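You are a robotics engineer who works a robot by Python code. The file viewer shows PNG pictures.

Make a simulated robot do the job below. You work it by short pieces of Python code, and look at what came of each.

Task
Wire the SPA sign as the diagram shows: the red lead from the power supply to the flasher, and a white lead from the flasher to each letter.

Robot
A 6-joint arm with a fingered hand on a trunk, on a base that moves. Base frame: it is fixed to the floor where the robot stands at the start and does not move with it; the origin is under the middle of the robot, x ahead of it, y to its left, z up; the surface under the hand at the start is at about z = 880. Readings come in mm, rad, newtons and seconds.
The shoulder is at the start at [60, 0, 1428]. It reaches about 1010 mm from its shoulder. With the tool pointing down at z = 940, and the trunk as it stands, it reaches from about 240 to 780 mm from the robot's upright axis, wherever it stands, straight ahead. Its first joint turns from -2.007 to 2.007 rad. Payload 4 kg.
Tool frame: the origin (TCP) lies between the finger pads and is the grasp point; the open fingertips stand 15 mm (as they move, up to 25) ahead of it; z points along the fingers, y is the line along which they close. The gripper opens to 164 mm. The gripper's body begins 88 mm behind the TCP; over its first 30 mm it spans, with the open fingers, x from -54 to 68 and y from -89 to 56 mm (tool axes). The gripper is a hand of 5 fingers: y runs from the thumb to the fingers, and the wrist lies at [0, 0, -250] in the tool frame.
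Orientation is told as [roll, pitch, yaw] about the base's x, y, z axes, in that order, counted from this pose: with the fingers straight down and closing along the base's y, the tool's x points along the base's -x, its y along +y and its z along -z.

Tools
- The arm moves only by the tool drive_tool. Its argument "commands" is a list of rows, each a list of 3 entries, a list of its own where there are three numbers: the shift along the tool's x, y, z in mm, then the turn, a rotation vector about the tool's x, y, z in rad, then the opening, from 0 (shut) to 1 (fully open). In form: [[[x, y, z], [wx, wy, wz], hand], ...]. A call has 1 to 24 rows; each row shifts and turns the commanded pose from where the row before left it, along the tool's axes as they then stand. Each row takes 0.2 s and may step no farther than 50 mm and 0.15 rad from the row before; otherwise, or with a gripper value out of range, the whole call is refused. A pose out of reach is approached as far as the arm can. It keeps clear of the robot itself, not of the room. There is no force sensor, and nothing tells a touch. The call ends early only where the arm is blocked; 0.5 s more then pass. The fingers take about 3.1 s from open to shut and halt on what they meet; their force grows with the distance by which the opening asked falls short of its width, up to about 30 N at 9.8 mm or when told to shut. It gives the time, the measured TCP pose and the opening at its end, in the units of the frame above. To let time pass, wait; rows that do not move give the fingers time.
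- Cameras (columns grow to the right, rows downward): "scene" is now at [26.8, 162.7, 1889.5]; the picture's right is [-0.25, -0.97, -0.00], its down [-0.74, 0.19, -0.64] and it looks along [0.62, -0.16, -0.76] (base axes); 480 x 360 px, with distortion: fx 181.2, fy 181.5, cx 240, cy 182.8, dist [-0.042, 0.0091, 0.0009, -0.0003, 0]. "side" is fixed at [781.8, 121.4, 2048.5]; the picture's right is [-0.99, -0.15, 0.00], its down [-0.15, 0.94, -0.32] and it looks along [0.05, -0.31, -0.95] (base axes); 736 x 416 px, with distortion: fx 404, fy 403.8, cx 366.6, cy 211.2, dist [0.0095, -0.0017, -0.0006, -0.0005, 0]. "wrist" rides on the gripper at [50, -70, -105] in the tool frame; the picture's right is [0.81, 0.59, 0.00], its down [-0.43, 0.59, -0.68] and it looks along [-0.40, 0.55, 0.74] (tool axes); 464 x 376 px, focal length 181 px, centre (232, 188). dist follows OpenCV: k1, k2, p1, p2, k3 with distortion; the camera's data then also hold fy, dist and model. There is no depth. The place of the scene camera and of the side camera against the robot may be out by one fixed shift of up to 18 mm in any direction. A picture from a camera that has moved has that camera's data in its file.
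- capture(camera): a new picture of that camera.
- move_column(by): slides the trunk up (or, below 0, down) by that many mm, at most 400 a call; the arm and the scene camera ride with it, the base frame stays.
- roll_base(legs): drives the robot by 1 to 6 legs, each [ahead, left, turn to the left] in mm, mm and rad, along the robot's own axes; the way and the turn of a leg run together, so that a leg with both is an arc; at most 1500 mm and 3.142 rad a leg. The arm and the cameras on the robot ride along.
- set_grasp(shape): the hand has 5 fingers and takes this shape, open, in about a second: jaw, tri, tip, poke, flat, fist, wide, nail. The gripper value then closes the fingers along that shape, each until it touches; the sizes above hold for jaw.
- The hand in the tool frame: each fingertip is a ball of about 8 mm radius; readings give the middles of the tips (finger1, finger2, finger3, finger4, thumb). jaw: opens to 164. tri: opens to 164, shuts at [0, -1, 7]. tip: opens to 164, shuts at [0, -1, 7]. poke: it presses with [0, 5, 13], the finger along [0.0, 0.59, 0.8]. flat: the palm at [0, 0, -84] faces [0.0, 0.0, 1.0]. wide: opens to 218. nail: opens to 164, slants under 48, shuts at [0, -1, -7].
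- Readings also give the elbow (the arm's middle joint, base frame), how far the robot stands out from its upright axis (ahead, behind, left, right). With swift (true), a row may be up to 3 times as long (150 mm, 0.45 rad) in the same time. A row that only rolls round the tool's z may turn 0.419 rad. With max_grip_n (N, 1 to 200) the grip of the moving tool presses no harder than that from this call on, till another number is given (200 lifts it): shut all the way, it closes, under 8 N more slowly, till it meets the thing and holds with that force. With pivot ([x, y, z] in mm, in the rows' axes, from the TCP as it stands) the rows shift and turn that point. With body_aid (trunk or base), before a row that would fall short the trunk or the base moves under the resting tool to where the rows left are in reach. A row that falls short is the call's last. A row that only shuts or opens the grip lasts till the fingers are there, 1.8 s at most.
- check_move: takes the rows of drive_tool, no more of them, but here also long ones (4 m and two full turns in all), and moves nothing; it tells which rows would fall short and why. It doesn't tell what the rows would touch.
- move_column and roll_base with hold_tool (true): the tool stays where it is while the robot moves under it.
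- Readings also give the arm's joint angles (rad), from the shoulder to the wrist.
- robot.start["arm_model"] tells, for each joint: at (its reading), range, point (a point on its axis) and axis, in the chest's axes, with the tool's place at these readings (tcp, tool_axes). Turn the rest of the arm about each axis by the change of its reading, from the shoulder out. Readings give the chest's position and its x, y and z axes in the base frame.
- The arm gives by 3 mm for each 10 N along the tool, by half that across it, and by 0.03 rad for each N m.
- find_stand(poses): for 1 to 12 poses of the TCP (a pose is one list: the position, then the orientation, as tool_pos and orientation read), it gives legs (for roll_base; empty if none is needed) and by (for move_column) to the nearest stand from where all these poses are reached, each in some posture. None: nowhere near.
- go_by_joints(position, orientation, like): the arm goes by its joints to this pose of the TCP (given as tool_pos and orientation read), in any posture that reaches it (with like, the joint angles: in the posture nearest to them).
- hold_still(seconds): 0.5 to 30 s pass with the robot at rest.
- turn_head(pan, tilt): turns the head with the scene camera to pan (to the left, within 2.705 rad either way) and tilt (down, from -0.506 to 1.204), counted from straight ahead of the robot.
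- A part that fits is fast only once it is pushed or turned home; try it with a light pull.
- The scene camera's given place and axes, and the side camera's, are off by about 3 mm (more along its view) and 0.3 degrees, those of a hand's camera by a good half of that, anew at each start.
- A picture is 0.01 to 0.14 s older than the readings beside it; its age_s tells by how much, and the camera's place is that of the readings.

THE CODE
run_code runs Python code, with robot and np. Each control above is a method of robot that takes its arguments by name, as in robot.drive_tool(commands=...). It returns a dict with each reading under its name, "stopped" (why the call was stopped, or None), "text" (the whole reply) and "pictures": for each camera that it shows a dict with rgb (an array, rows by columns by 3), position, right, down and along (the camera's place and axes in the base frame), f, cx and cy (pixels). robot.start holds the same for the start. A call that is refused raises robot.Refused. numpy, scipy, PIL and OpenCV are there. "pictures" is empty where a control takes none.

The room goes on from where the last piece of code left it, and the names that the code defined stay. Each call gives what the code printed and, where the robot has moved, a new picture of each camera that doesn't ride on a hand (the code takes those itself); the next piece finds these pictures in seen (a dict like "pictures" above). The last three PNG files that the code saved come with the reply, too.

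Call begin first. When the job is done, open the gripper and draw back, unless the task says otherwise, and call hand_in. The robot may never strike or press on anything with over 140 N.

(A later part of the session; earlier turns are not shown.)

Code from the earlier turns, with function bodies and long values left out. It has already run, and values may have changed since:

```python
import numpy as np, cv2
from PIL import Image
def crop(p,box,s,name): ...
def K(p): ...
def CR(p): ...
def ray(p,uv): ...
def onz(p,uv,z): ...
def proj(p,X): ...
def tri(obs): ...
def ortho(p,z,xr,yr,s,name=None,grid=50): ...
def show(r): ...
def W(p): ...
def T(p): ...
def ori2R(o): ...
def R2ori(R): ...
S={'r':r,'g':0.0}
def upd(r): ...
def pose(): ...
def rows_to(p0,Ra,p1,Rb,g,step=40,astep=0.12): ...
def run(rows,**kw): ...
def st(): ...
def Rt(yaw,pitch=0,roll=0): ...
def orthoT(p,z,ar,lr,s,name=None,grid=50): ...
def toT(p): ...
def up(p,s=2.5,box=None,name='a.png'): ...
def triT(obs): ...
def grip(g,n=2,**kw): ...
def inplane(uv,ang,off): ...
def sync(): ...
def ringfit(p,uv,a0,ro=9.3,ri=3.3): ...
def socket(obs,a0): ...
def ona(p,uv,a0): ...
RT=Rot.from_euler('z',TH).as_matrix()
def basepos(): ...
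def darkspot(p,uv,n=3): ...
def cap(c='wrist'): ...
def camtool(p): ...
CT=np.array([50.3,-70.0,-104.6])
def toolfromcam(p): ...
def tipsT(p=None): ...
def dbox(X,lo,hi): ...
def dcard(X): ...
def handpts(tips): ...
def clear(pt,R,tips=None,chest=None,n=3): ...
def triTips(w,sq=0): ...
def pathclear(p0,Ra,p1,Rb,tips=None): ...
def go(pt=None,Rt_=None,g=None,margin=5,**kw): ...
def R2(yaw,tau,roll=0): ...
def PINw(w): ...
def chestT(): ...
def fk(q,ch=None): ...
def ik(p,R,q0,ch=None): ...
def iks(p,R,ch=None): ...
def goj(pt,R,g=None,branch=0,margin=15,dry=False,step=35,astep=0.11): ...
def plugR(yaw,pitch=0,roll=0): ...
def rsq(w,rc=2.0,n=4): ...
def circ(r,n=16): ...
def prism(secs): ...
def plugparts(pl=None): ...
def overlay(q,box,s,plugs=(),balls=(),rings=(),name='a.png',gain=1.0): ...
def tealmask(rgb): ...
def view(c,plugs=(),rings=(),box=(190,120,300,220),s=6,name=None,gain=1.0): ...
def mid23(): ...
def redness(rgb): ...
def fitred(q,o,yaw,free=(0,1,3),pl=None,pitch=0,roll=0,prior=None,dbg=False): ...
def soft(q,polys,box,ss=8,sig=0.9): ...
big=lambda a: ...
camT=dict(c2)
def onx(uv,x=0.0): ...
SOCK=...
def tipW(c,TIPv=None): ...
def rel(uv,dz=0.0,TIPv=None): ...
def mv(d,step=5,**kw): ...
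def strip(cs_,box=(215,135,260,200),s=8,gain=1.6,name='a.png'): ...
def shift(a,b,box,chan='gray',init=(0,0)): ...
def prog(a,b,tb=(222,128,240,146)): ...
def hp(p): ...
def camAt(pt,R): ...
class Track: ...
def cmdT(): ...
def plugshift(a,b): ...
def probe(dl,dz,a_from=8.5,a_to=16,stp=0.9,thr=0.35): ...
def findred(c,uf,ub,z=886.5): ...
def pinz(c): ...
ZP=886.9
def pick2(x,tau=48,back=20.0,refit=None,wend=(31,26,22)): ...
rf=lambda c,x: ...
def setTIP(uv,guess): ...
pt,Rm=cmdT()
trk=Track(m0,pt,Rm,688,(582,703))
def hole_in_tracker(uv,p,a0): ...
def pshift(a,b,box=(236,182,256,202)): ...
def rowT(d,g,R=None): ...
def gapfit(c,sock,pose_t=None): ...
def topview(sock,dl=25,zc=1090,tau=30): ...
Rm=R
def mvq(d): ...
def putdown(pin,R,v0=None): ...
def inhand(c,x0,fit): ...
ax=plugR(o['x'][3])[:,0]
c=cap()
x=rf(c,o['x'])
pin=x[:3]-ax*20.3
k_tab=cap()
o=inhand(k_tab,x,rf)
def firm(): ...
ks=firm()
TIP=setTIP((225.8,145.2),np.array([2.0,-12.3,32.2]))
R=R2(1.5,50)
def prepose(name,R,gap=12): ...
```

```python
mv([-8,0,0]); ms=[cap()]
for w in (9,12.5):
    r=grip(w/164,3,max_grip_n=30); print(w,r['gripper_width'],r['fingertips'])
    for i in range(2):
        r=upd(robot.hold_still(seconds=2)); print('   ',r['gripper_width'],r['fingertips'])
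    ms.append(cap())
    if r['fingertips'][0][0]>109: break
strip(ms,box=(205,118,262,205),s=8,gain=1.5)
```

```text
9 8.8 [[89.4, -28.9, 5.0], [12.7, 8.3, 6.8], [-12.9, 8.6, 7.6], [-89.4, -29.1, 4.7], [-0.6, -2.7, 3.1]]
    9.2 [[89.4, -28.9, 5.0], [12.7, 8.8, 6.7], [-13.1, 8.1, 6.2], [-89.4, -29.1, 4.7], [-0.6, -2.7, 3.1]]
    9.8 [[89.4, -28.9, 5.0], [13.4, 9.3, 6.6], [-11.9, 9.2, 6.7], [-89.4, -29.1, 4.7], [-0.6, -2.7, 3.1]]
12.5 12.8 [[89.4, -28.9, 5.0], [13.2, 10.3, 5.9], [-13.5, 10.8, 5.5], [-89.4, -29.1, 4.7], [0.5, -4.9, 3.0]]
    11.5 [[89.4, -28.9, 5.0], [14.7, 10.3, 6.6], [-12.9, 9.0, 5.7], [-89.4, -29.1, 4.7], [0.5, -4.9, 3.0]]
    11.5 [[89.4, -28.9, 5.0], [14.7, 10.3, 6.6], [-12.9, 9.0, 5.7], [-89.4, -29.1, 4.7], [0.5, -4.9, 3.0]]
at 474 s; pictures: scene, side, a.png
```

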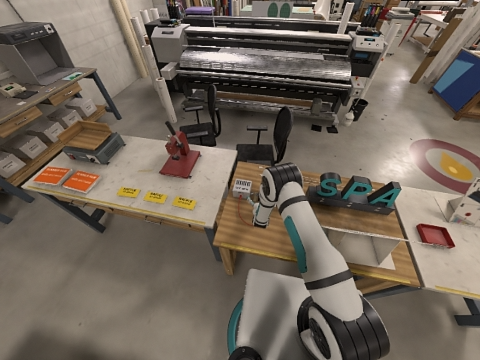

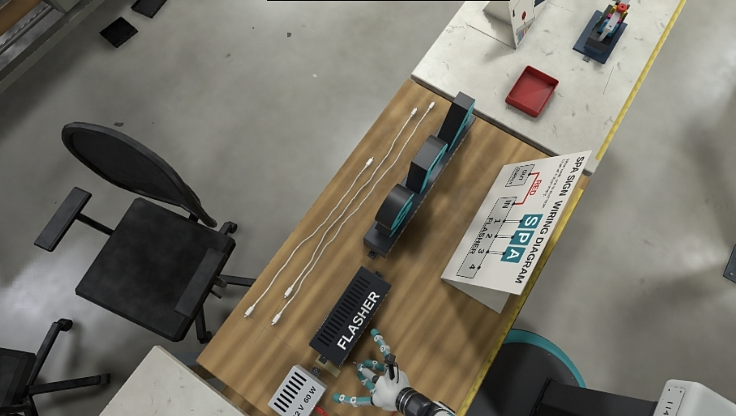

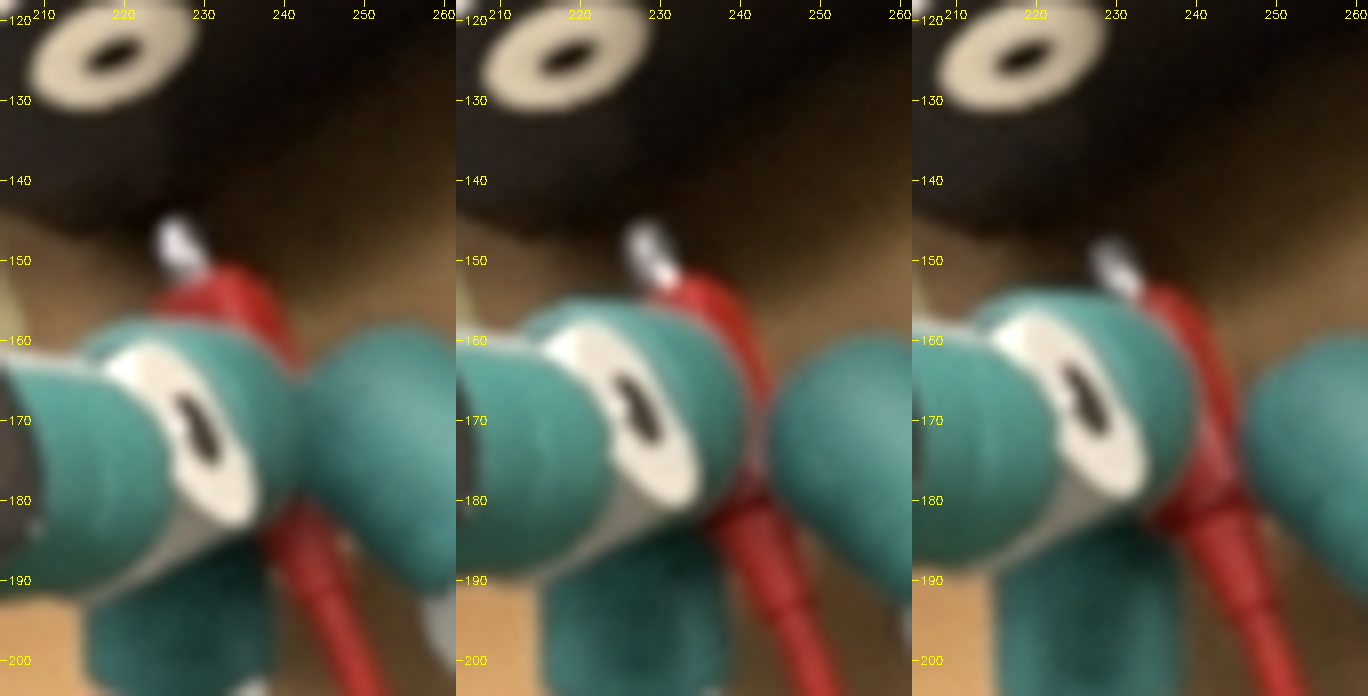

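```python
r=grip(0,2,max_grip_n=10); print(r['fingertips'])
R=R2(0,50); tips=np.array(r['fingertips']); v=(tips[1]+tips[2])/2
go(np.array([605,490,905.])-R@v,R,step=10); putdown([605,490],R)
go(np.array([590,490,915.])-R@PINw(38),R); c=cap()
x,e=fitred(toT(c),[626,490,ZP],0); print(x,e); view(c,[(x[:3],plugR(*x[3:]))],box=(200,125,290,225),s=8,name='b.png')
ks=pick2(x,tau=50,back=20,refit=rf); k_tab=ks[-1]; o=inhand(k_tab,x,rf)
strip(ks,box=(215,140,270,205),s=7,gain=1.3)
```

```text
[[101.1, -32.9, -1.6], [12.5, 6.0, 6.5], [-10.8, 5.9, 5.6], [-100.5, -32.3, 0.2], [0.1, -0.9, 2.7]]
[629.76208826 489.91365941 886.9         -0.89439371   0.           0.        ] 5.8542198850453255
refit [629.4 492.  886.9  -0.9   0.    0. ]
[609.4 492.3 889.5] [610.5 491.7 889. ]
31 [611.8 493.4 889.6] 29.0 [[110.5, -35.7, -7.3], [14.0, 18.9, 7.4], [-14.4, 18.5, 7.5], [-112.3, -36.7, -11.0], [0.5, -23.5, 7.2]]
26 [609.5 493.  889.8] 26.3 [[112.0, -35.7, -10.3], [12.9, 17.1, 6.6], [-12.9, 17.0, 6.2], [-113.1, -36.6, -10.6], [0.5, -21.5, 5.3]]
22 [610.6 491.5 888.3] 20.8 [[112.8, -36.2, -10.5], [12.4, 15.6, 7.1], [-12.2, 15.3, 7.4], [-112.9, -37.8, -10.4], [-0.1, -19.5, 6.6]]
tip [ 1.4 -2.2 30.9] rear [ 0.5 20.2  4. ] pinch ahead of rear 5.6 tip px [232.2 153. ]
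at 491 s; pictures: scene, side, b.png, a.png
```

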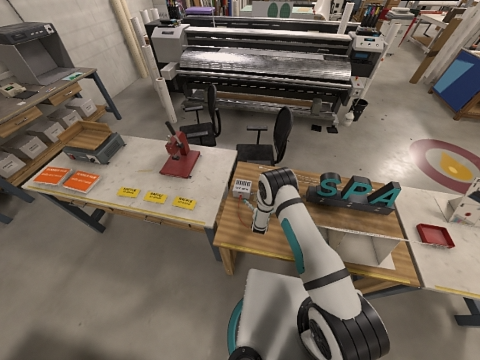

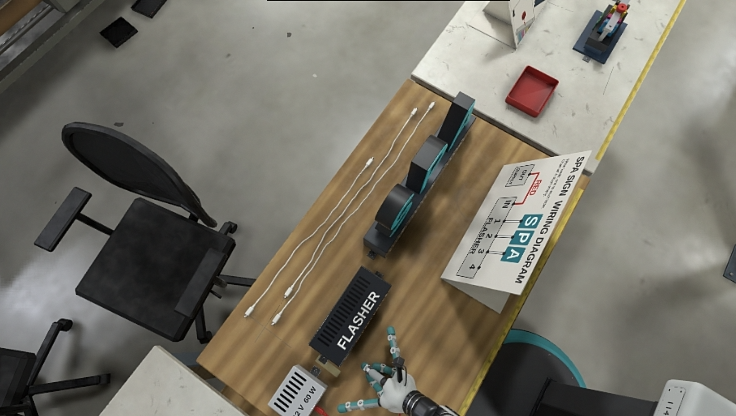

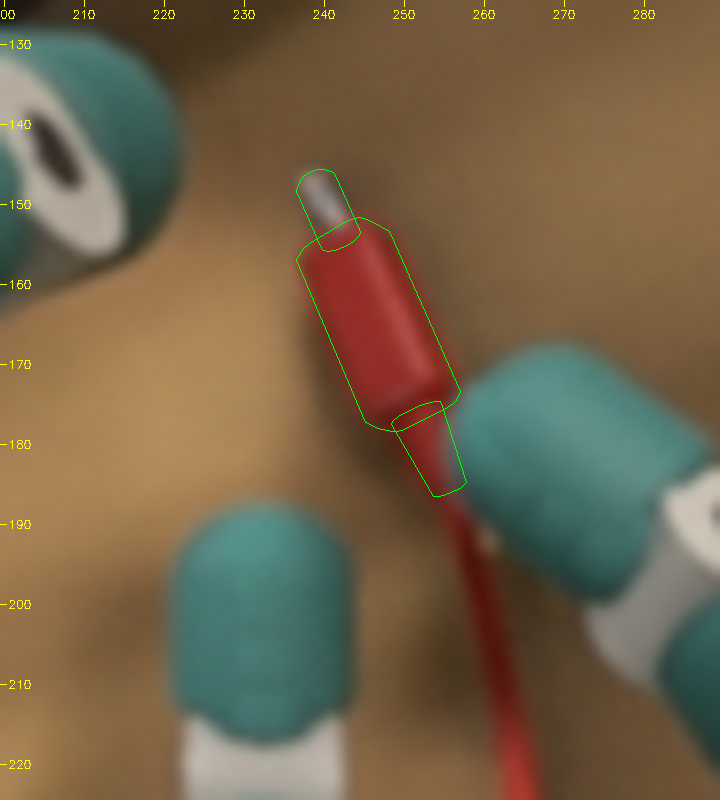

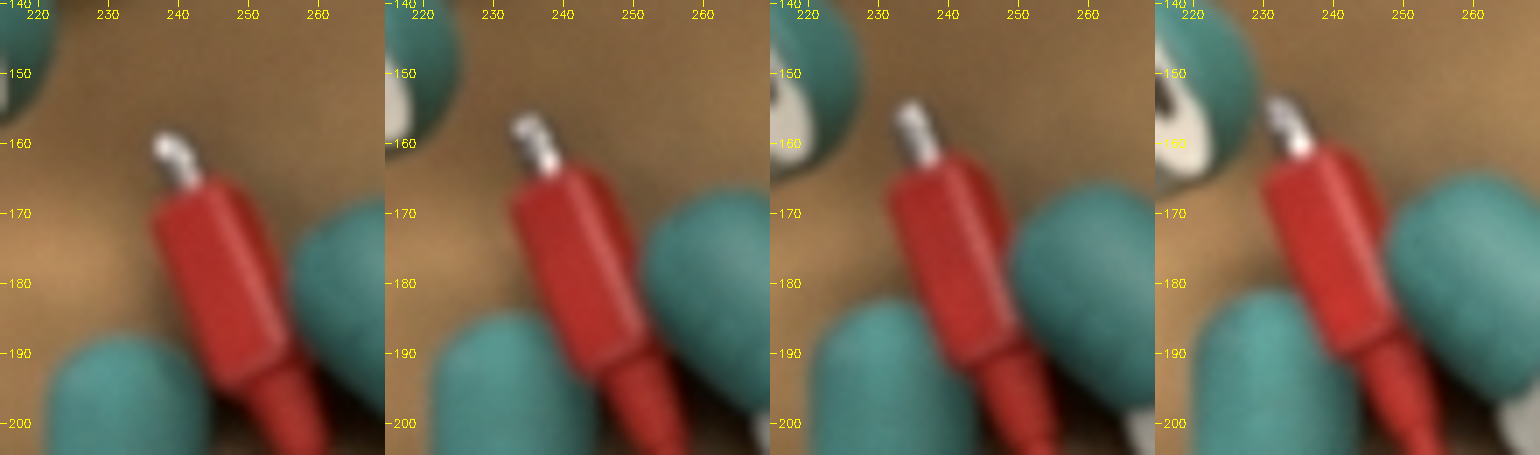

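```python
def close2(x,fit,ahead=3.3):
    R=RT.T@S['cR']; pin=T(S['cp'])+R@PINw(S['g']*164); pin[2]=889.0
    go(pin-R@PINw(32),R,32/164,margin=None,chk=False,max_grip_n=10); grip(32/164,3)
    for it in range(2):
        c=cap(); x=fit(c,x); tp,tR=toolfromcam(c); ax=plugR(x[3])[:,0]
        e=(x[:3]-ax*(25-ahead))-T(tp+tR@PINw(32)); e[2]=0; print('corr',np.round(e,1))
        if np.abs(e).max()<0.7: break
        pin=pin+e; go(pin+[0,0,1]-R@PINw(32),R,margin=None,chk=False)
    pin[2]=888.4
    for w in (32,27,22):
        go(pin-R@PINw(w),R,w/164,margin=None,chk=False); grip(w/164,3)
    k=cap(); return k,inhand(k,x,fit)
def firm(ws=(16,13)):
    r=grip(19/164,3); mv([0,0,10],step=8); ks=[]
    for w in ws:
        r=grip(w/164,3,max_grip_n=30); r=upd(robot.hold_still(seconds=3)); print(w,r['gripper_width'],r['fingertips']); ks.append(cap())
    return ks
k_tab,o=close2(o['x'],rf)
ks=firm()
strip([k_tab]+ks,box=(212,135,262,205),s=9,gain=1.3)
```

```text
corr [-2.2  0.2  0. ]
corr [-0.4  0.2  0. ]
tip [ 0.7 -2.8 33.5] rear [-0.  19.6  6.7] pinch ahead of rear 3.7 tip px [231.2 151.3]
16 15.7 [[110.5, -35.5, -8.6], [11.3, 12.9, 6.6], [-11.5, 13.3, 6.6], [-105.4, -35.2, -5.3], [0.0, -16.4, 7.6]]
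13 12.4 [[111.3, -35.5, -8.4], [11.6, 11.3, 6.4], [-11.2, 12.2, 6.5], [-111.7, -36.4, -9.6], [-0.3, -14.6, 6.8]]
at 509 s; pictures: scene, side, a.png
```

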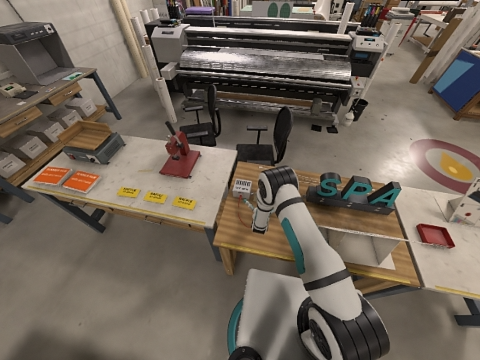

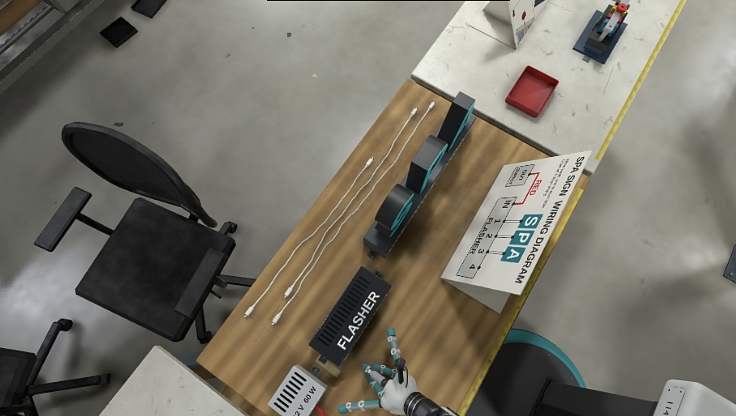

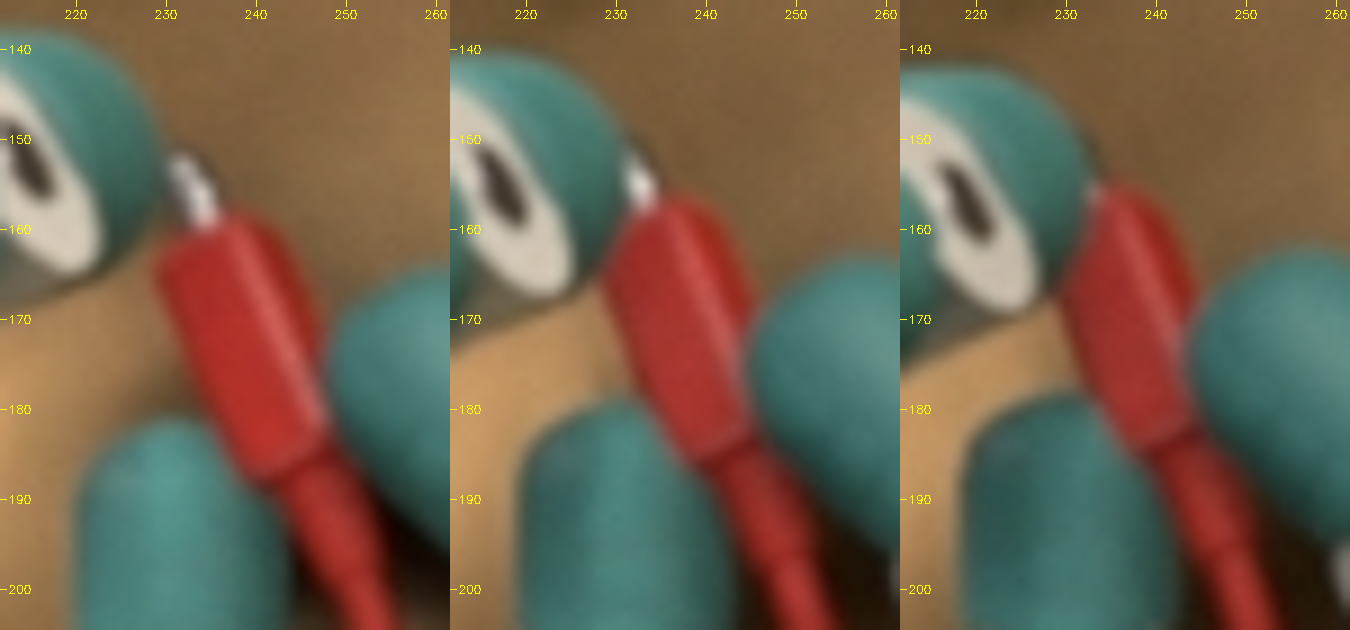

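```python
def level():
    R=RT.T@S['cR']; v=np.array([0,11.8,6.6]); pin=T(S['cp'])+R@v; out=[]
    for z in (895,892.5,890.5,888.5):
        pin[2]=z; go(pin-R@v,R,margin=None,chk=False,step=4); out.append(cap()); print(np.round(pinz(out[-1]),1),S['r']['fingertips'][0])
    return out
ls=level(); mv([0,0,12],step=6); ls.append(cap())
strip(ls,box=(222,145,257,200),s=9,gain=1.3)
```

```text
[608.8 493.2 895.5] [111.3, -35.5, -8.4]
[609.3 492.3 892.9] [111.3, -35.5, -8.4]
[608.8 492.8 890.9] [111.3, -35.5, -8.4]
[610.2 492.5 890.4] [111.3, -35.5, -8.4]
at 513 s; pictures: scene, side, a.png
```

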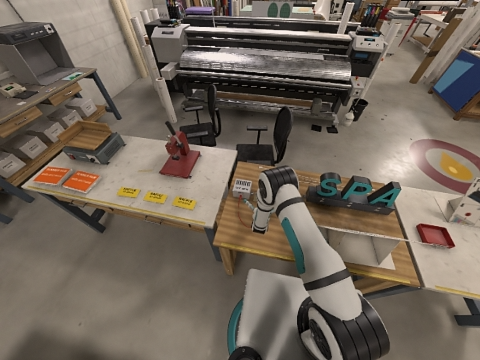

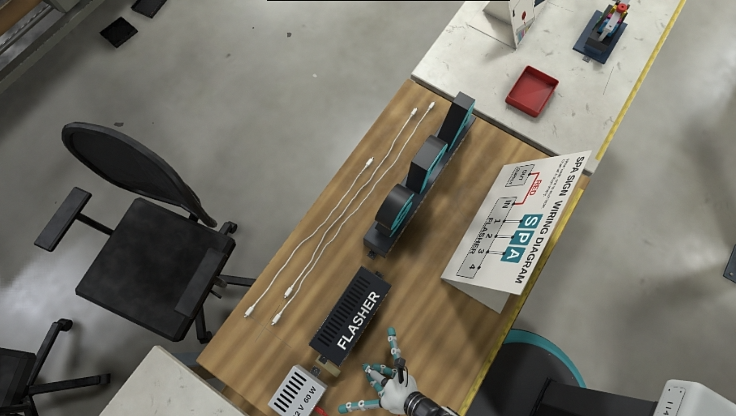

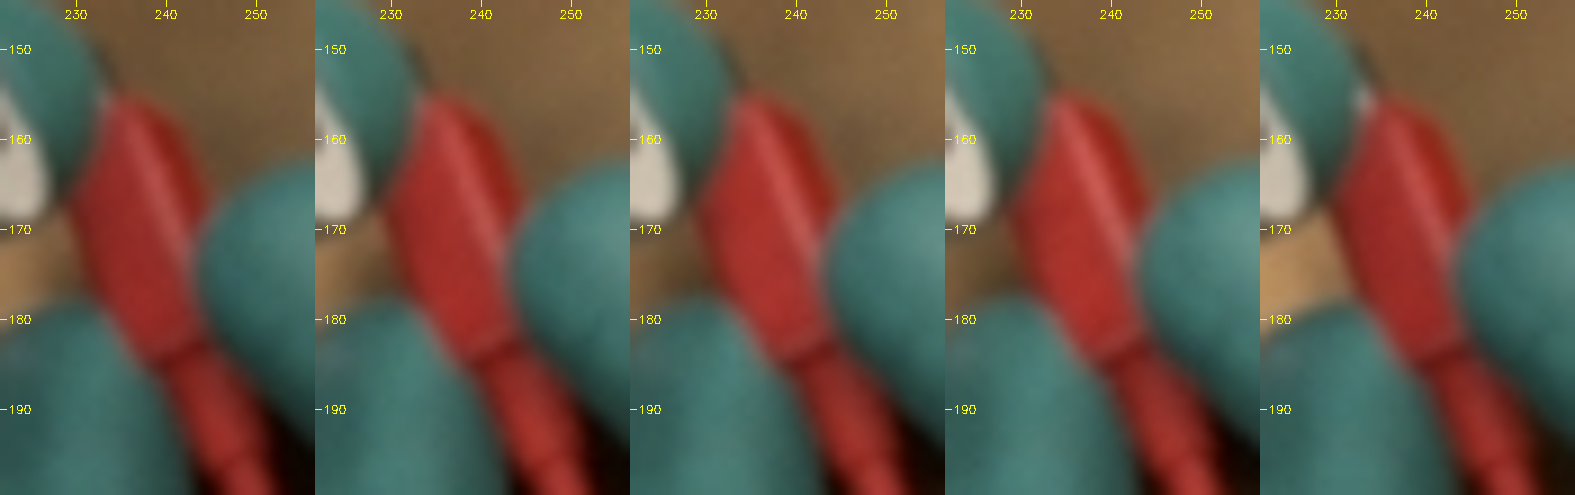

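```python
x0=o['x'].copy()
for k in (ls[2],ls[3]):
    oo=inhand(k,x0,rf); print(np.round(oo['x'],1))
k=ls[3]
a=view(k,[(oo['x'][:3],plugR(*oo['x'][3:]))],box=(220,140,260,202),s=13,gain=1.4); b_=view(k_tab,[(o['x'][:3],plugR(*o['x'][3:]))],box=(220,140,260,202),s=13,gain=1.4)
Image.fromarray(np.hstack([b_,a,view(ls[4],box=(220,140,260,202),s=13,gain=1.4)])).save('a.png')
```

```text
tip [ 1.1 -5.7 33.7] rear [-0.4 16.7  6.8] pinch ahead of rear 2.9 tip px [229.6 148.7]
[630.4 490.8 886.9  -3.1   0.    0. ]
tip [ 0.8 -5.6 34.2] rear [-0.6 16.8  7.4] pinch ahead of rear 2.9 tip px [229.3 148.6]
[632.2 491.8 886.9  -2.9   0.    0. ]
at 513 s; pictures: a.png
```

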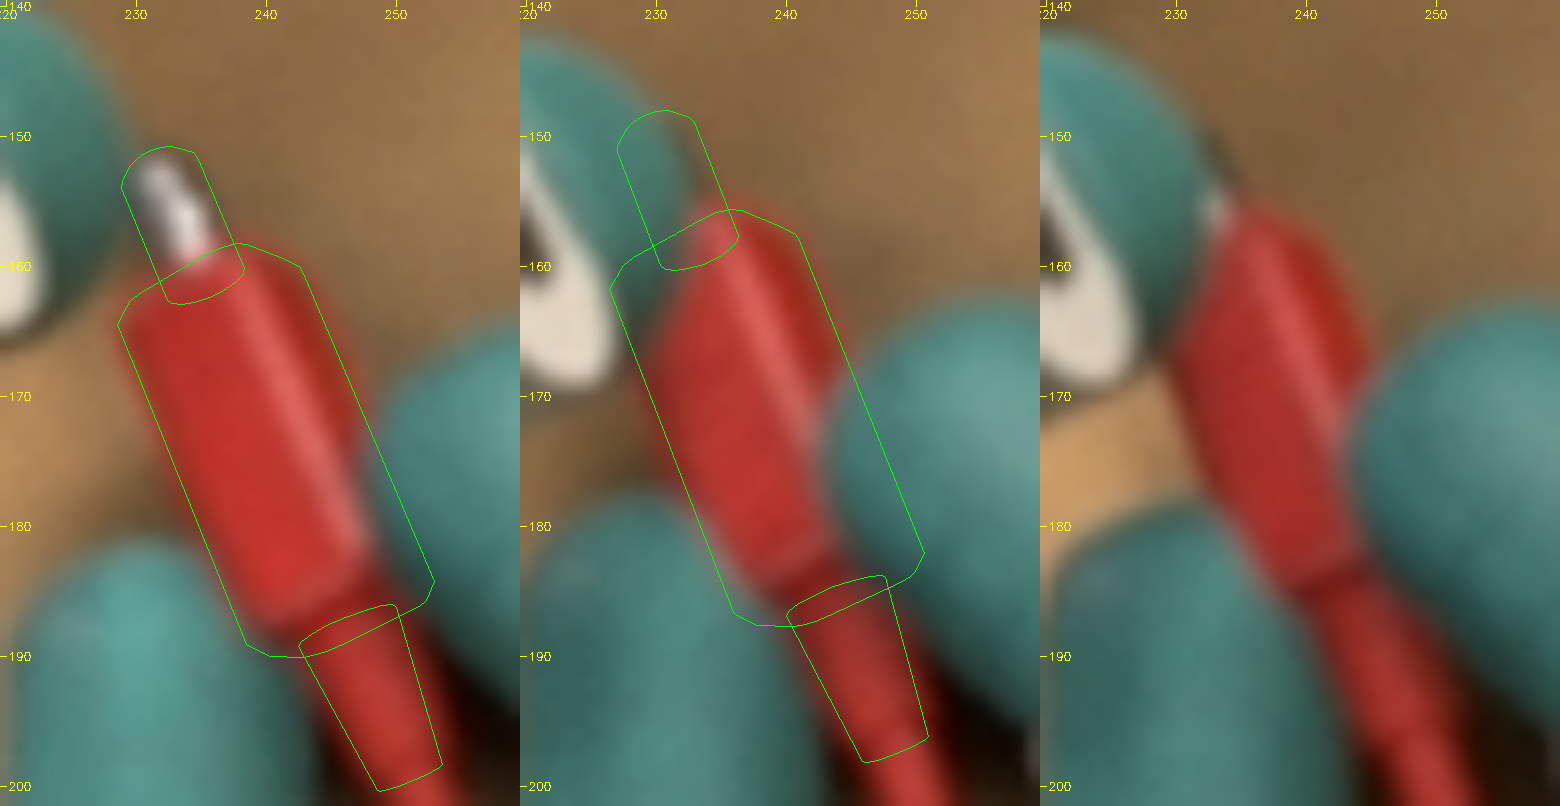

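```python
TIP=np.array([0.8,-3.9,35.6]); print(proj(camT,TIP)); TIPpx=np.array([230.3,149.1]); TIP=setTIP(TIPpx,TIP); print(TIP)
R=R2(1.5,54); m0=prepose('IN',R,gap=16)
LR={'IN':(268,526),'1':(268,526),'2':(268,526),'3':(268,526),'S':(-312,203),'P':(-312,203),'A':(-312,203),'OUT':(582,703)}
def setup(name,m0,amax=90):
    global trk,pt,Rm,HOLE
    pt,Rm=cmdT(); sk=SOCK[name]
    # put the tracker's frame where the readings say the hand is
    pm=(T(toolfromcam(m0)[0])+T(m0['tp'])+pt)/3
    trk=Track(m0,pm,Rm,sk[0],LR[name],amax); q=camAt(pm,Rm); h=darkspot(m0,proj(q,sk),2); h=darkspot(m0,h,2)
    d=ray(q,h); o_=q['position']; HOLE=o_+d*((sk[2]-o_[2])/d[2]); print('hole px',np.round(h,1),'at z',np.round(HOLE,1),'on plane',np.round(hole_in_tracker(h,pm,sk[0]),1),'tip',np.round(pm+Rm@TIP,1),'n',len(trk.X)); S['off']=pm-pt
def tnow(c): return trk(c,cmdT()[0]+S['off'])
setup('IN',m0)
```

```text
[230.54078969 149.12141127]
[ 0.63859821 -4.03799562 35.60775298]
[(4.3, 'flasher', 'Ttip'), (14.5, 'supply', 'f4tip'), (30.2, 'table', 'f2')]
[671.3 497.8 917.4] [[109.5, -34.3, -7.6], [10.8, 11.3, 7.7], [-10.8, 11.4, 6.9], [-111.7, -36.4, -9.6], [-0.3, -14.6, 6.8]]
hole px [224.2 136. ]
hole px [226.  134.3] at z [686.4 497.  916.6] on plane [686.8 497.2 916. ] tip [671.1 497.9 917.2] n 11611
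at 515 s; pictures: scene, side, a.png
```

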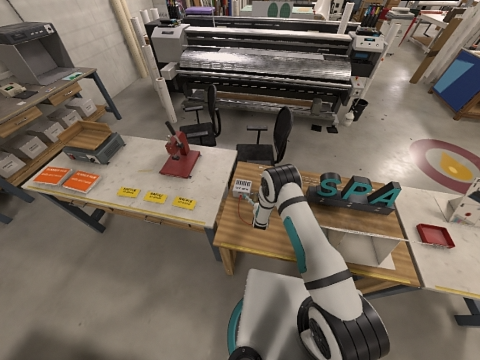

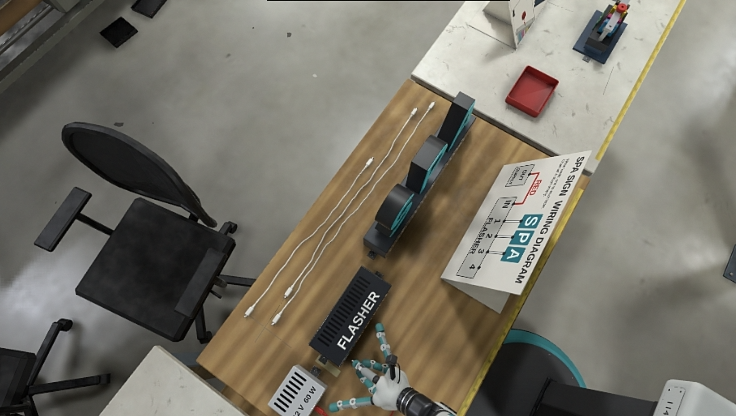

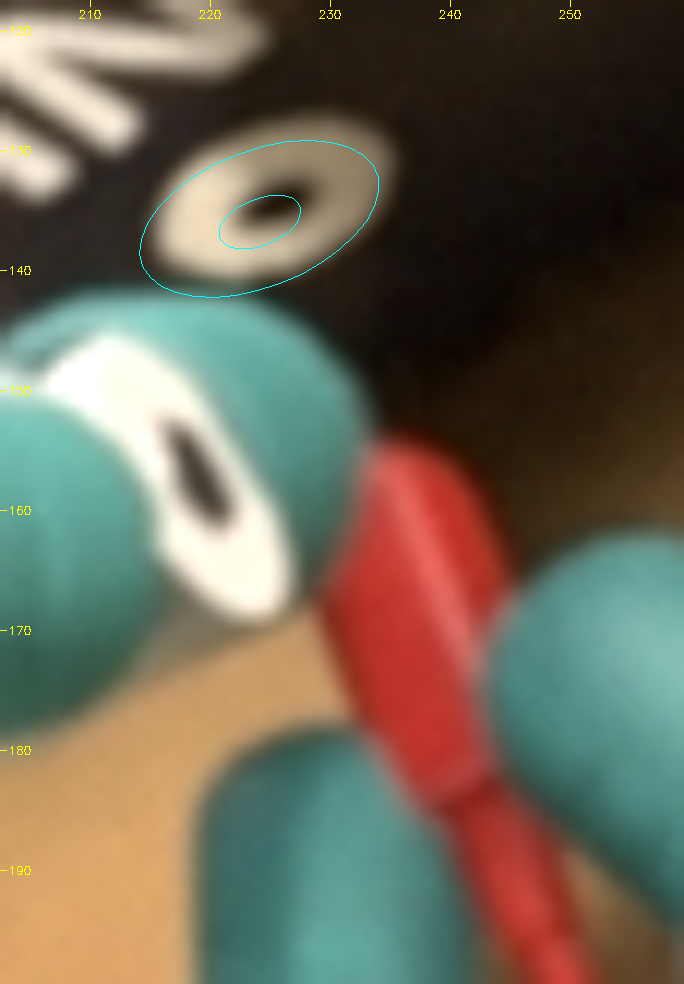

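```python
def hole_at(uv,m0,z):
    q=camAt(trk.pt,Rm); d=ray(q,np.array(uv,float)); o_=q['position']; return o_+d*((z-o_[2])/d[2])
HOLE=hole_at((225.4,134.4),m0,916.6); print(HOLE)
def aim(tip,n=1):
    "bring the tip to this place in the tracker's frame"
    for i in range(n):
        p,_=cmdT(); mvq(np.array(tip)-(p+S['off']+Rm@TIP)); c=cap(); t=tnow(c); S['off']=S['off']+0.7*(t-cmdT()[0]-S['off'])
    return c,t+Rm@TIP
def rshift(a,b): return shift(a,b,(236,178,250,190))
def touch(dl=7,lagmax=1.8):
    g0,tp=aim(HOLE+[-4,dl,0]); log=[]
    for i in range(12):
        mvq([0.8,0,0]); c=cap(); t=tnow(c); lag=(cmdT()[0]+S['off']-t)[0]; ps=rshift(g0,c); log.append(c)
        print(np.round(t+Rm@TIP-HOLE,2),'lag %.1f'%lag,ps)
        if lag>lagmax or ps[1]>0.9: break
    mvq([-7,0,0]); return log
lg=touch()
strip([m0]+lg[-2:],box=(215,128,262,195),s=10,gain=1.8)
```

```text
[686.6986896  497.57328514 916.6       ]
[-4.5   6.13 -1.07] lag 1.1 [-0.02 -0.11]
[-3.17  6.1  -0.36] lag 0.6 [-0.03 -0.04]
[-2.25  7.17 -0.65] lag 0.5 [-1.51 -0.36]
[-2.3   7.14 -0.61] lag 1.3 [-1.4  -0.26]
[-1.1   7.07 -0.93] lag 0.9 [-1.48 -0.4 ]
[ 0.13  7.07 -1.2 ] lag 0.5 [-1.35 -0.42]
[ 0.2   6.89 -0.54] lag 1.2 [-1.33 -0.43]
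[ 0.23  6.84 -0.79] lag 2.0 [-1.13 -0.47]
at 521 s; pictures: scene, side, a.png
```

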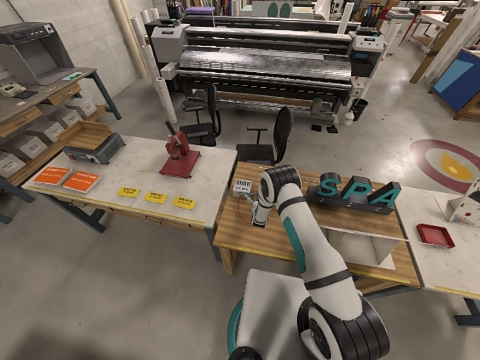

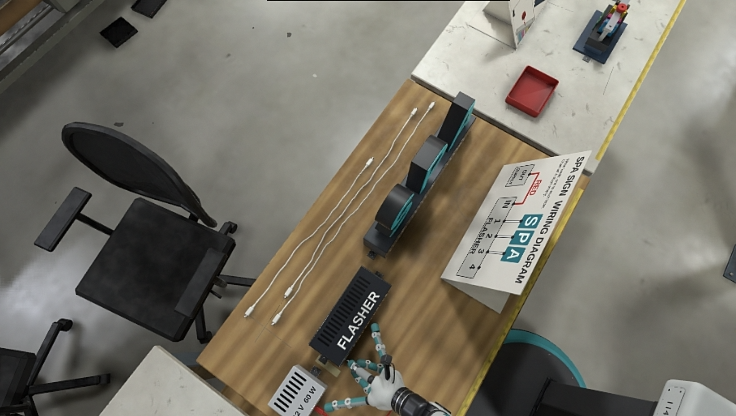

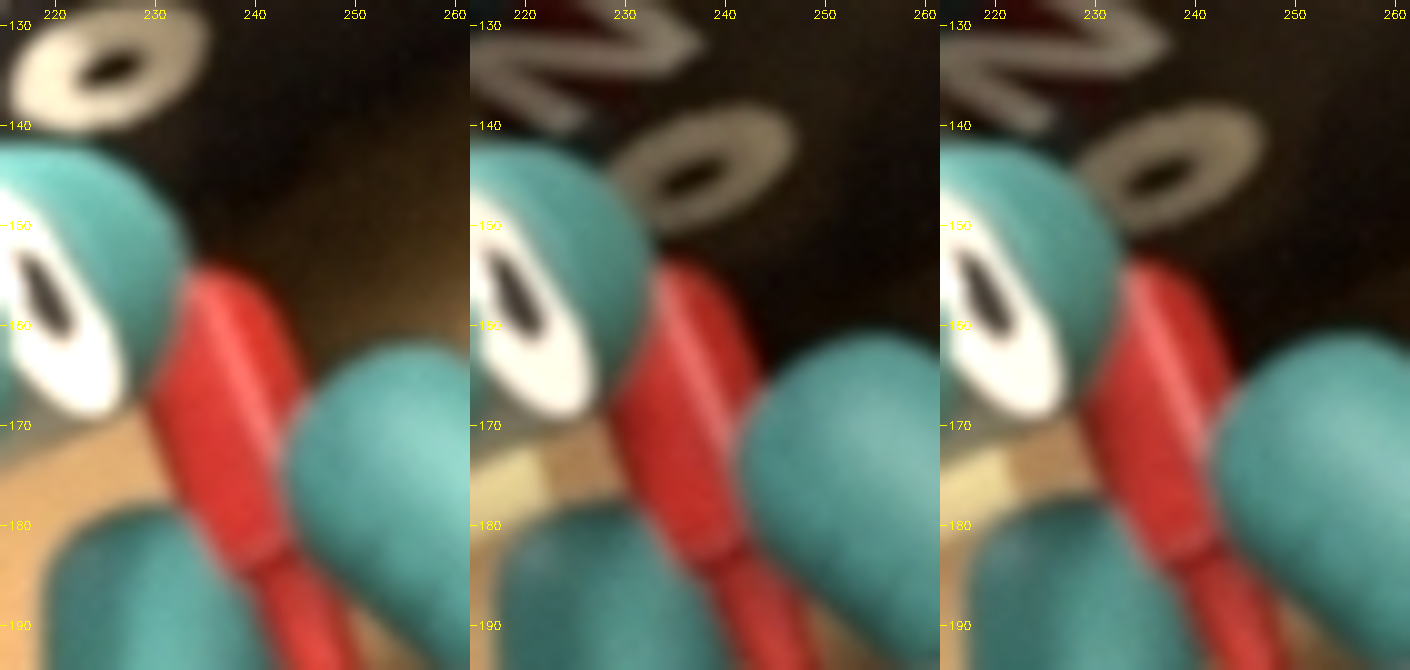

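```python
def fshift(a,b): return shift(a,b,(234,153,246,170))
c=cap(); print(c['tips'].tolist(),'rear',rshift(ls[4],c),'front',fshift(ls[4],c),'| since touch',rshift(lg[-3],c),fshift(lg[-3],c))
def tip_by_contact(px,a_contact):
    d=Rm@ray(camT,np.array(px,float)); o_=Rm@CT; a_t=(Rm@TIP)[0]-a_contact
    return Rm.T@(o_+d*((a_t-o_[0])/d[0]))
Tn=tip_by_contact((228.9,147.7),-0.1); print(Tn,Rm@(Tn-TIP))
TIP=Tn*0.6+0.4*setTIP((228.9,147.7),TIP+[0,-1.3,0]); print(TIP)
def insert(depth=4.5,lagmax=4.5,n=14):
    g0,tp=aim(HOLE+[-4,0,0],2); print('start',np.round(tp-HOLE,2)); log=[g0]
    for i in range(n):
        mvq([1.0,0,0]); c=cap(); t=tnow(c); lag=(cmdT()[0]+S['off']-t)[0]; ps=rshift(g0,c); log.append(c); d=t+Rm@TIP-HOLE
        print(np.round(d,2),'lag %.1f'%lag,ps,c['tips'][0][0])
        if lag>lagmax or ps[1]>2 or d[0]-0.85*ps[1]>depth: break
    return log
lg=insert()
strip([lg[0]]+lg[-2:],box=(215,128,262,195),s=10,gain=1.8)
```

```text
[[109.5, -34.3, -7.6], [10.1, 10.3, 5.9], [-12.5, 10.4, 7.2], [-111.7, -36.4, -9.6], [-0.3, -14.6, 6.8]] rear [-1.6  -0.95] front [ 1.78 -3.95] | since touch [ 0.11 -0.31] [ 0.53 -0.37]
[ 1.1244352  -6.71607775 33.76993622] [ 0.1        -0.48338494  3.24685554]
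[ 0.84333643 -6.35433238 34.5608904 ]
start [-4.23  0.03  0.64]
[-2.96 -0.13  0.37] lag -0.2 [0.02 0.08] 109.5
[-2.01  0.83  1.11] lag -0.2 [0.2  0.55] 109.5
[-0.56 -0.11  0.78] lag -0.6 [0.38 0.47] 109.5
[-0.86  0.11  0.68] lag 0.7 [0.36 0.53] 109.5
[0.7  0.99 0.66] lag 0.1 [0.33 0.09] 109.5
[1.62 0.98 1.23] lag 0.2 [ 0.38 -0.08] 109.5
[2.01 0.5  0.77] lag 0.8 [ 0.39 -0.13] 109.5
[2.43 0.39 0.66] lag 1.4 [ 0.2  -0.17] 109.5
[3.34 0.9  0.3 ] lag 1.5 [0.32 0.09] 109.5
[3.88 0.77 0.72] lag 2.0 [0.35 0.16] 109.5
[4.97 0.82 0.7 ] lag 1.9 [0.4  0.29] 109.5
at 527 s; pictures: scene, side, a.png
```

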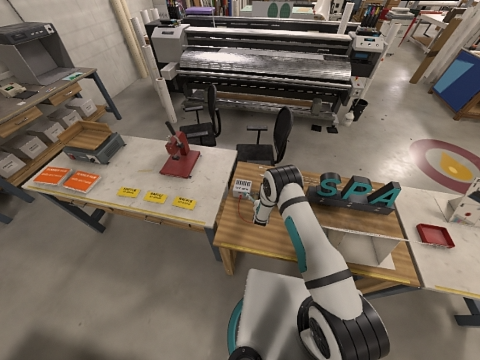

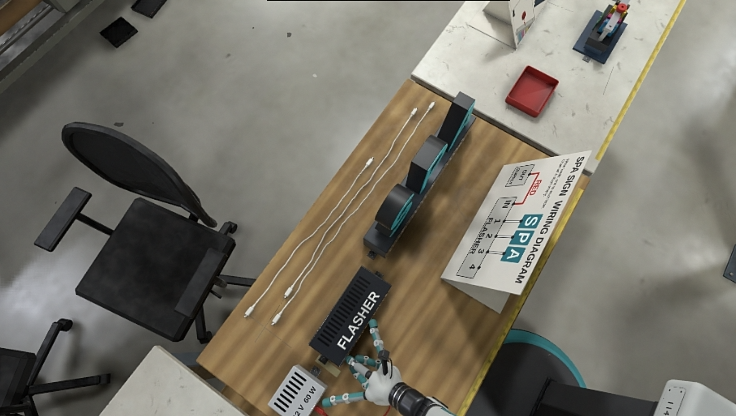

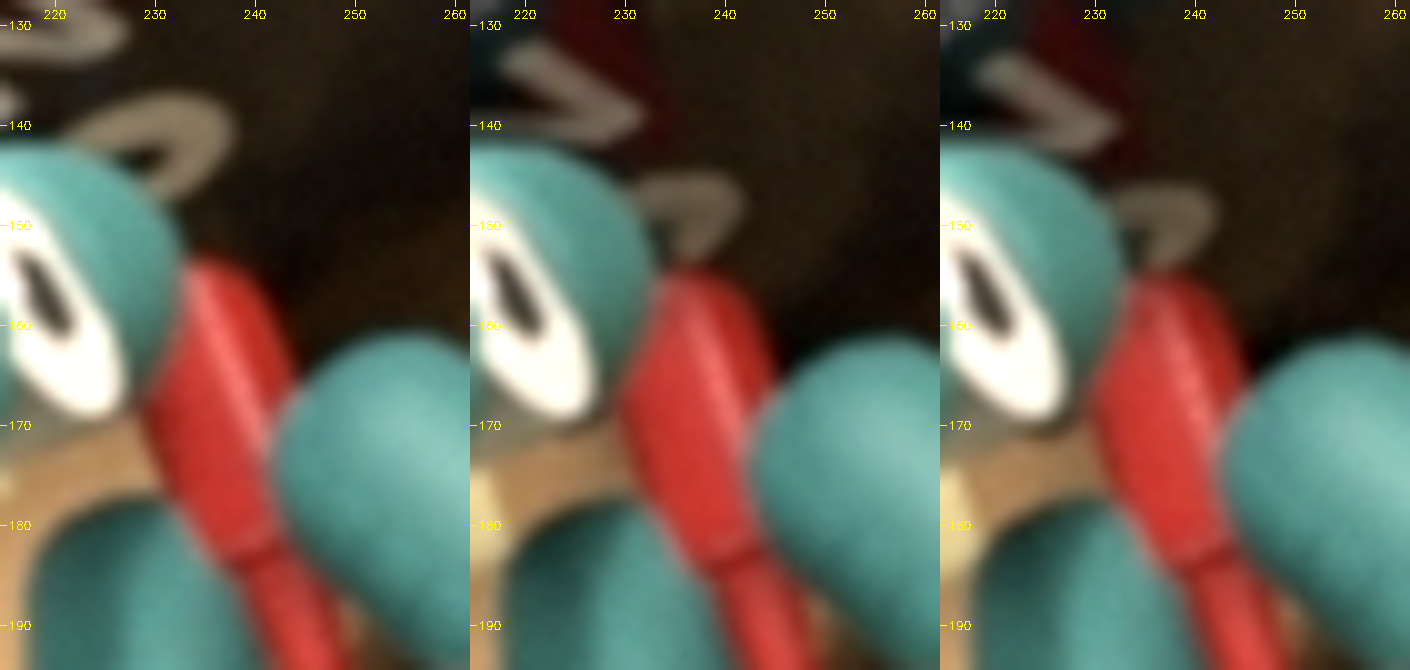

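```python
def more(g0,depth=8,lagmax=5,n=8):
    log=[]
    for i in range(n):
        mvq([1.0,0,0]); c=cap(); t=tnow(c); lag=(cmdT()[0]+S['off']-t)[0]; ps=rshift(g0,c); log.append(c); d=t+Rm@TIP-HOLE
        print(np.round(d,2),'lag %.1f'%lag,ps,c['tips'][0][0])
        if lag>lagmax or ps[1]>1.5 or d[0]>depth: break
    return log
l2=more(lg[0]); strip([lg[-1]]+l2[-2:],box=(215,128,262,195),s=10,gain=1.8)
```

```text
[5.08 0.83 0.73] lag 2.8 [0.34 0.39] 109.5
[5.58 0.9  0.94] lag 3.3 [0.42 0.49] 109.5
[5.81 0.97 0.44] lag 4.0 [0.42 0.57] 109.5
[ 6.85  1.21 -0.03] lag 4.0 [0.53 0.82] 109.5
[7.19 0.55 0.42] lag 4.6 [0.65 1.44] 109.5
[9.54 0.43 0.5 ] lag 3.3 [0.61 1.38] 109.5
at 530 s; pictures: scene, side, a.png
```

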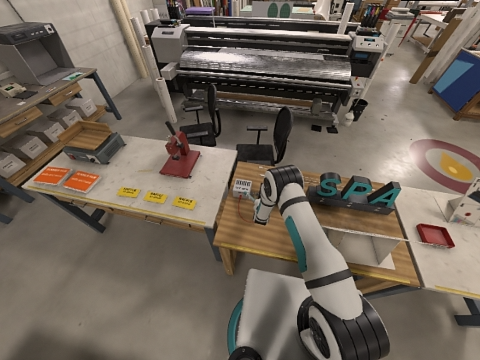

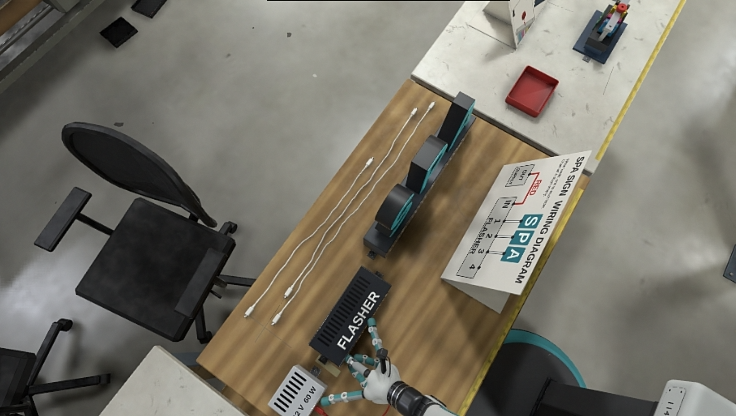

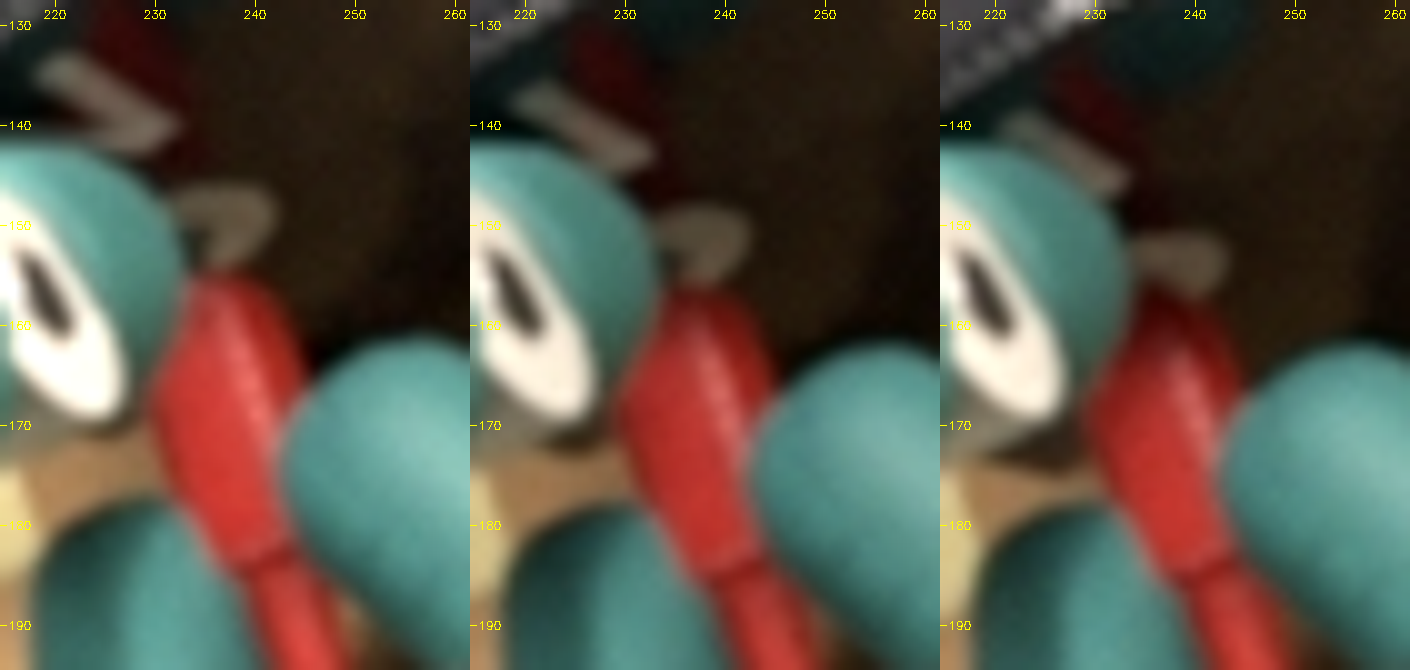

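```python
def release(unload=2.5):
    mvq([-unload,0,0])
    r=run([rowT([-3,0,2.5],30/164),rowT([-4,0,2],30/164),rowT([-3,0,1],30/164),rowT([0,0,0],30/164),rowT([0,0,0],30/164)]); return r
def pushhome(gap,lagmax=7.5):
    rear=HOLE[0]-gap-25; base=np.array([rear-10.5,HOLE[1],HOLE[2]]); off=S['off']
    for w,db in ((30,-1.5),(22,0),(15,0)):
        p,_=cmdT(); d=base+[db,0,0]-Rm@PINw(w)-off-p; run([rowT(d,w/164)],max_grip_n=10); r=grip(w/164,3)
    r=upd(robot.hold_still(seconds=1.0)); c=cap(); t=tnow(c); S['off']=t-cmdT()[0]; log=[c]
    v=np.array([0,12.3,6.4]); e=HOLE-(t+Rm@v); print('pinch',np.round(-e,1),r['fingertips']); mvq([1.5,e[1]*0.7,e[2]*0.7+0.3])
    for i in range(18):
        r=mvq([1.5,0,0]); c=cap(); log.append(c); t=trk(c,T(toolfromcam(c)[0])); lag=(cmdT()[0]+S['off']-t)[0]; d=t+Rm@v-HOLE
        print(np.round(d,1),'lag %.1f'%lag,c['tips'][[1,2],0],c['tips'][0][0])
        if lag>lagmax or d[0]>-27 or r['stopped']: break
    mvq([-lag/2,0,0]); mvq([-lag/2,0,0])
    run([rowT([-1,0,2],28/164),rowT([-3,0,3],28/164),rowT([-3,0,2],28/164),rowT([0,0,0],28/164)]); mv([-8,0,20],step=8); log.append(cap())
    return log
release(); n1=cap(); print(gapfit(n1,HOLE,(tnow(n1),Rm)))
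l3=pushhome(1.0)
strip([n1,l3[0],l3[-2],l3[-1]],box=(205,130,260,200),s=7,gain=1.6)
```

```text
(array([668.1, 497.3, 916.6,  -4.1,   0. ,   0. ]), 2.9)
pinch [-36.7   1.5   0.5] [[113.1, -37.3, -11.0], [8.8, 12.6, 6.9], [-8.8, 12.4, 6.2], [-113.8, -37.2, -11.0], [-0.6, -15.7, 7.1]]
[-33.9   0.2   0.6] lag 0.2 [ 8.8 -8.8] 113.1
[-31.9   0.2   0.6] lag -0.3 [ 8.8 -8.8] 113.1
[-30.6   0.3   0.4] lag -0.1 [ 8.8 -8.8] 113.1
[-29.2   0.3   0.1] lag -0.0 [ 8.8 -8.8] 113.1
[-27.6   0.3  -0.2] lag -0.1 [ 8.8 -8.8] 113.1
[-26.5   0.3   0.4] lag 0.3 [ 8.8 -8.8] 113.1
at 546 s; pictures: scene, side, a.png
```

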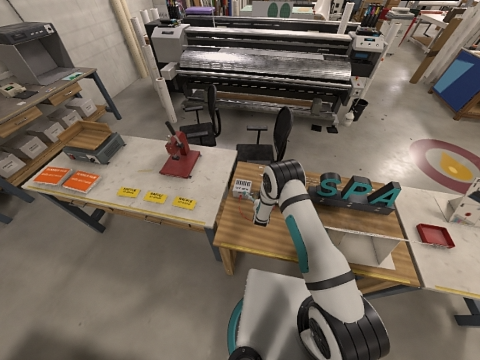

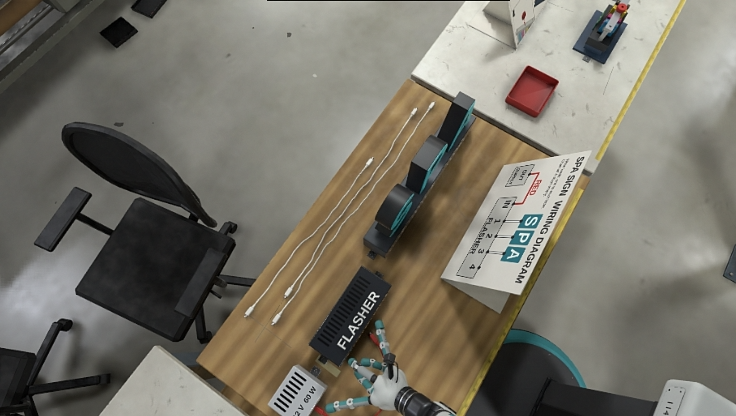

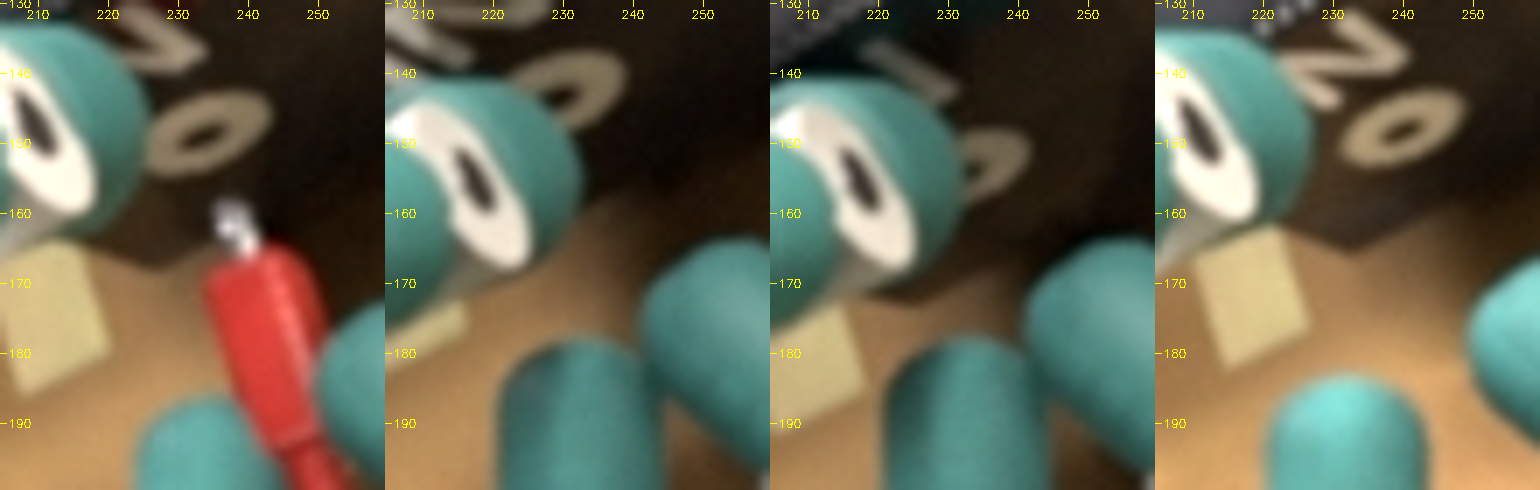

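```python
R=R2(0,40); go(np.array([590,470,960.])-R@PINw(38),R,38/164); grip(38/164,2)
c=cap(); up(c,2.2,None,'a.png'); sd2=cap('side'); orthoT(sd2,886,(440,800),(300,750),2.5,'b.png')
```

```text
at 547 s; pictures: scene, side, a.png, b.png
```

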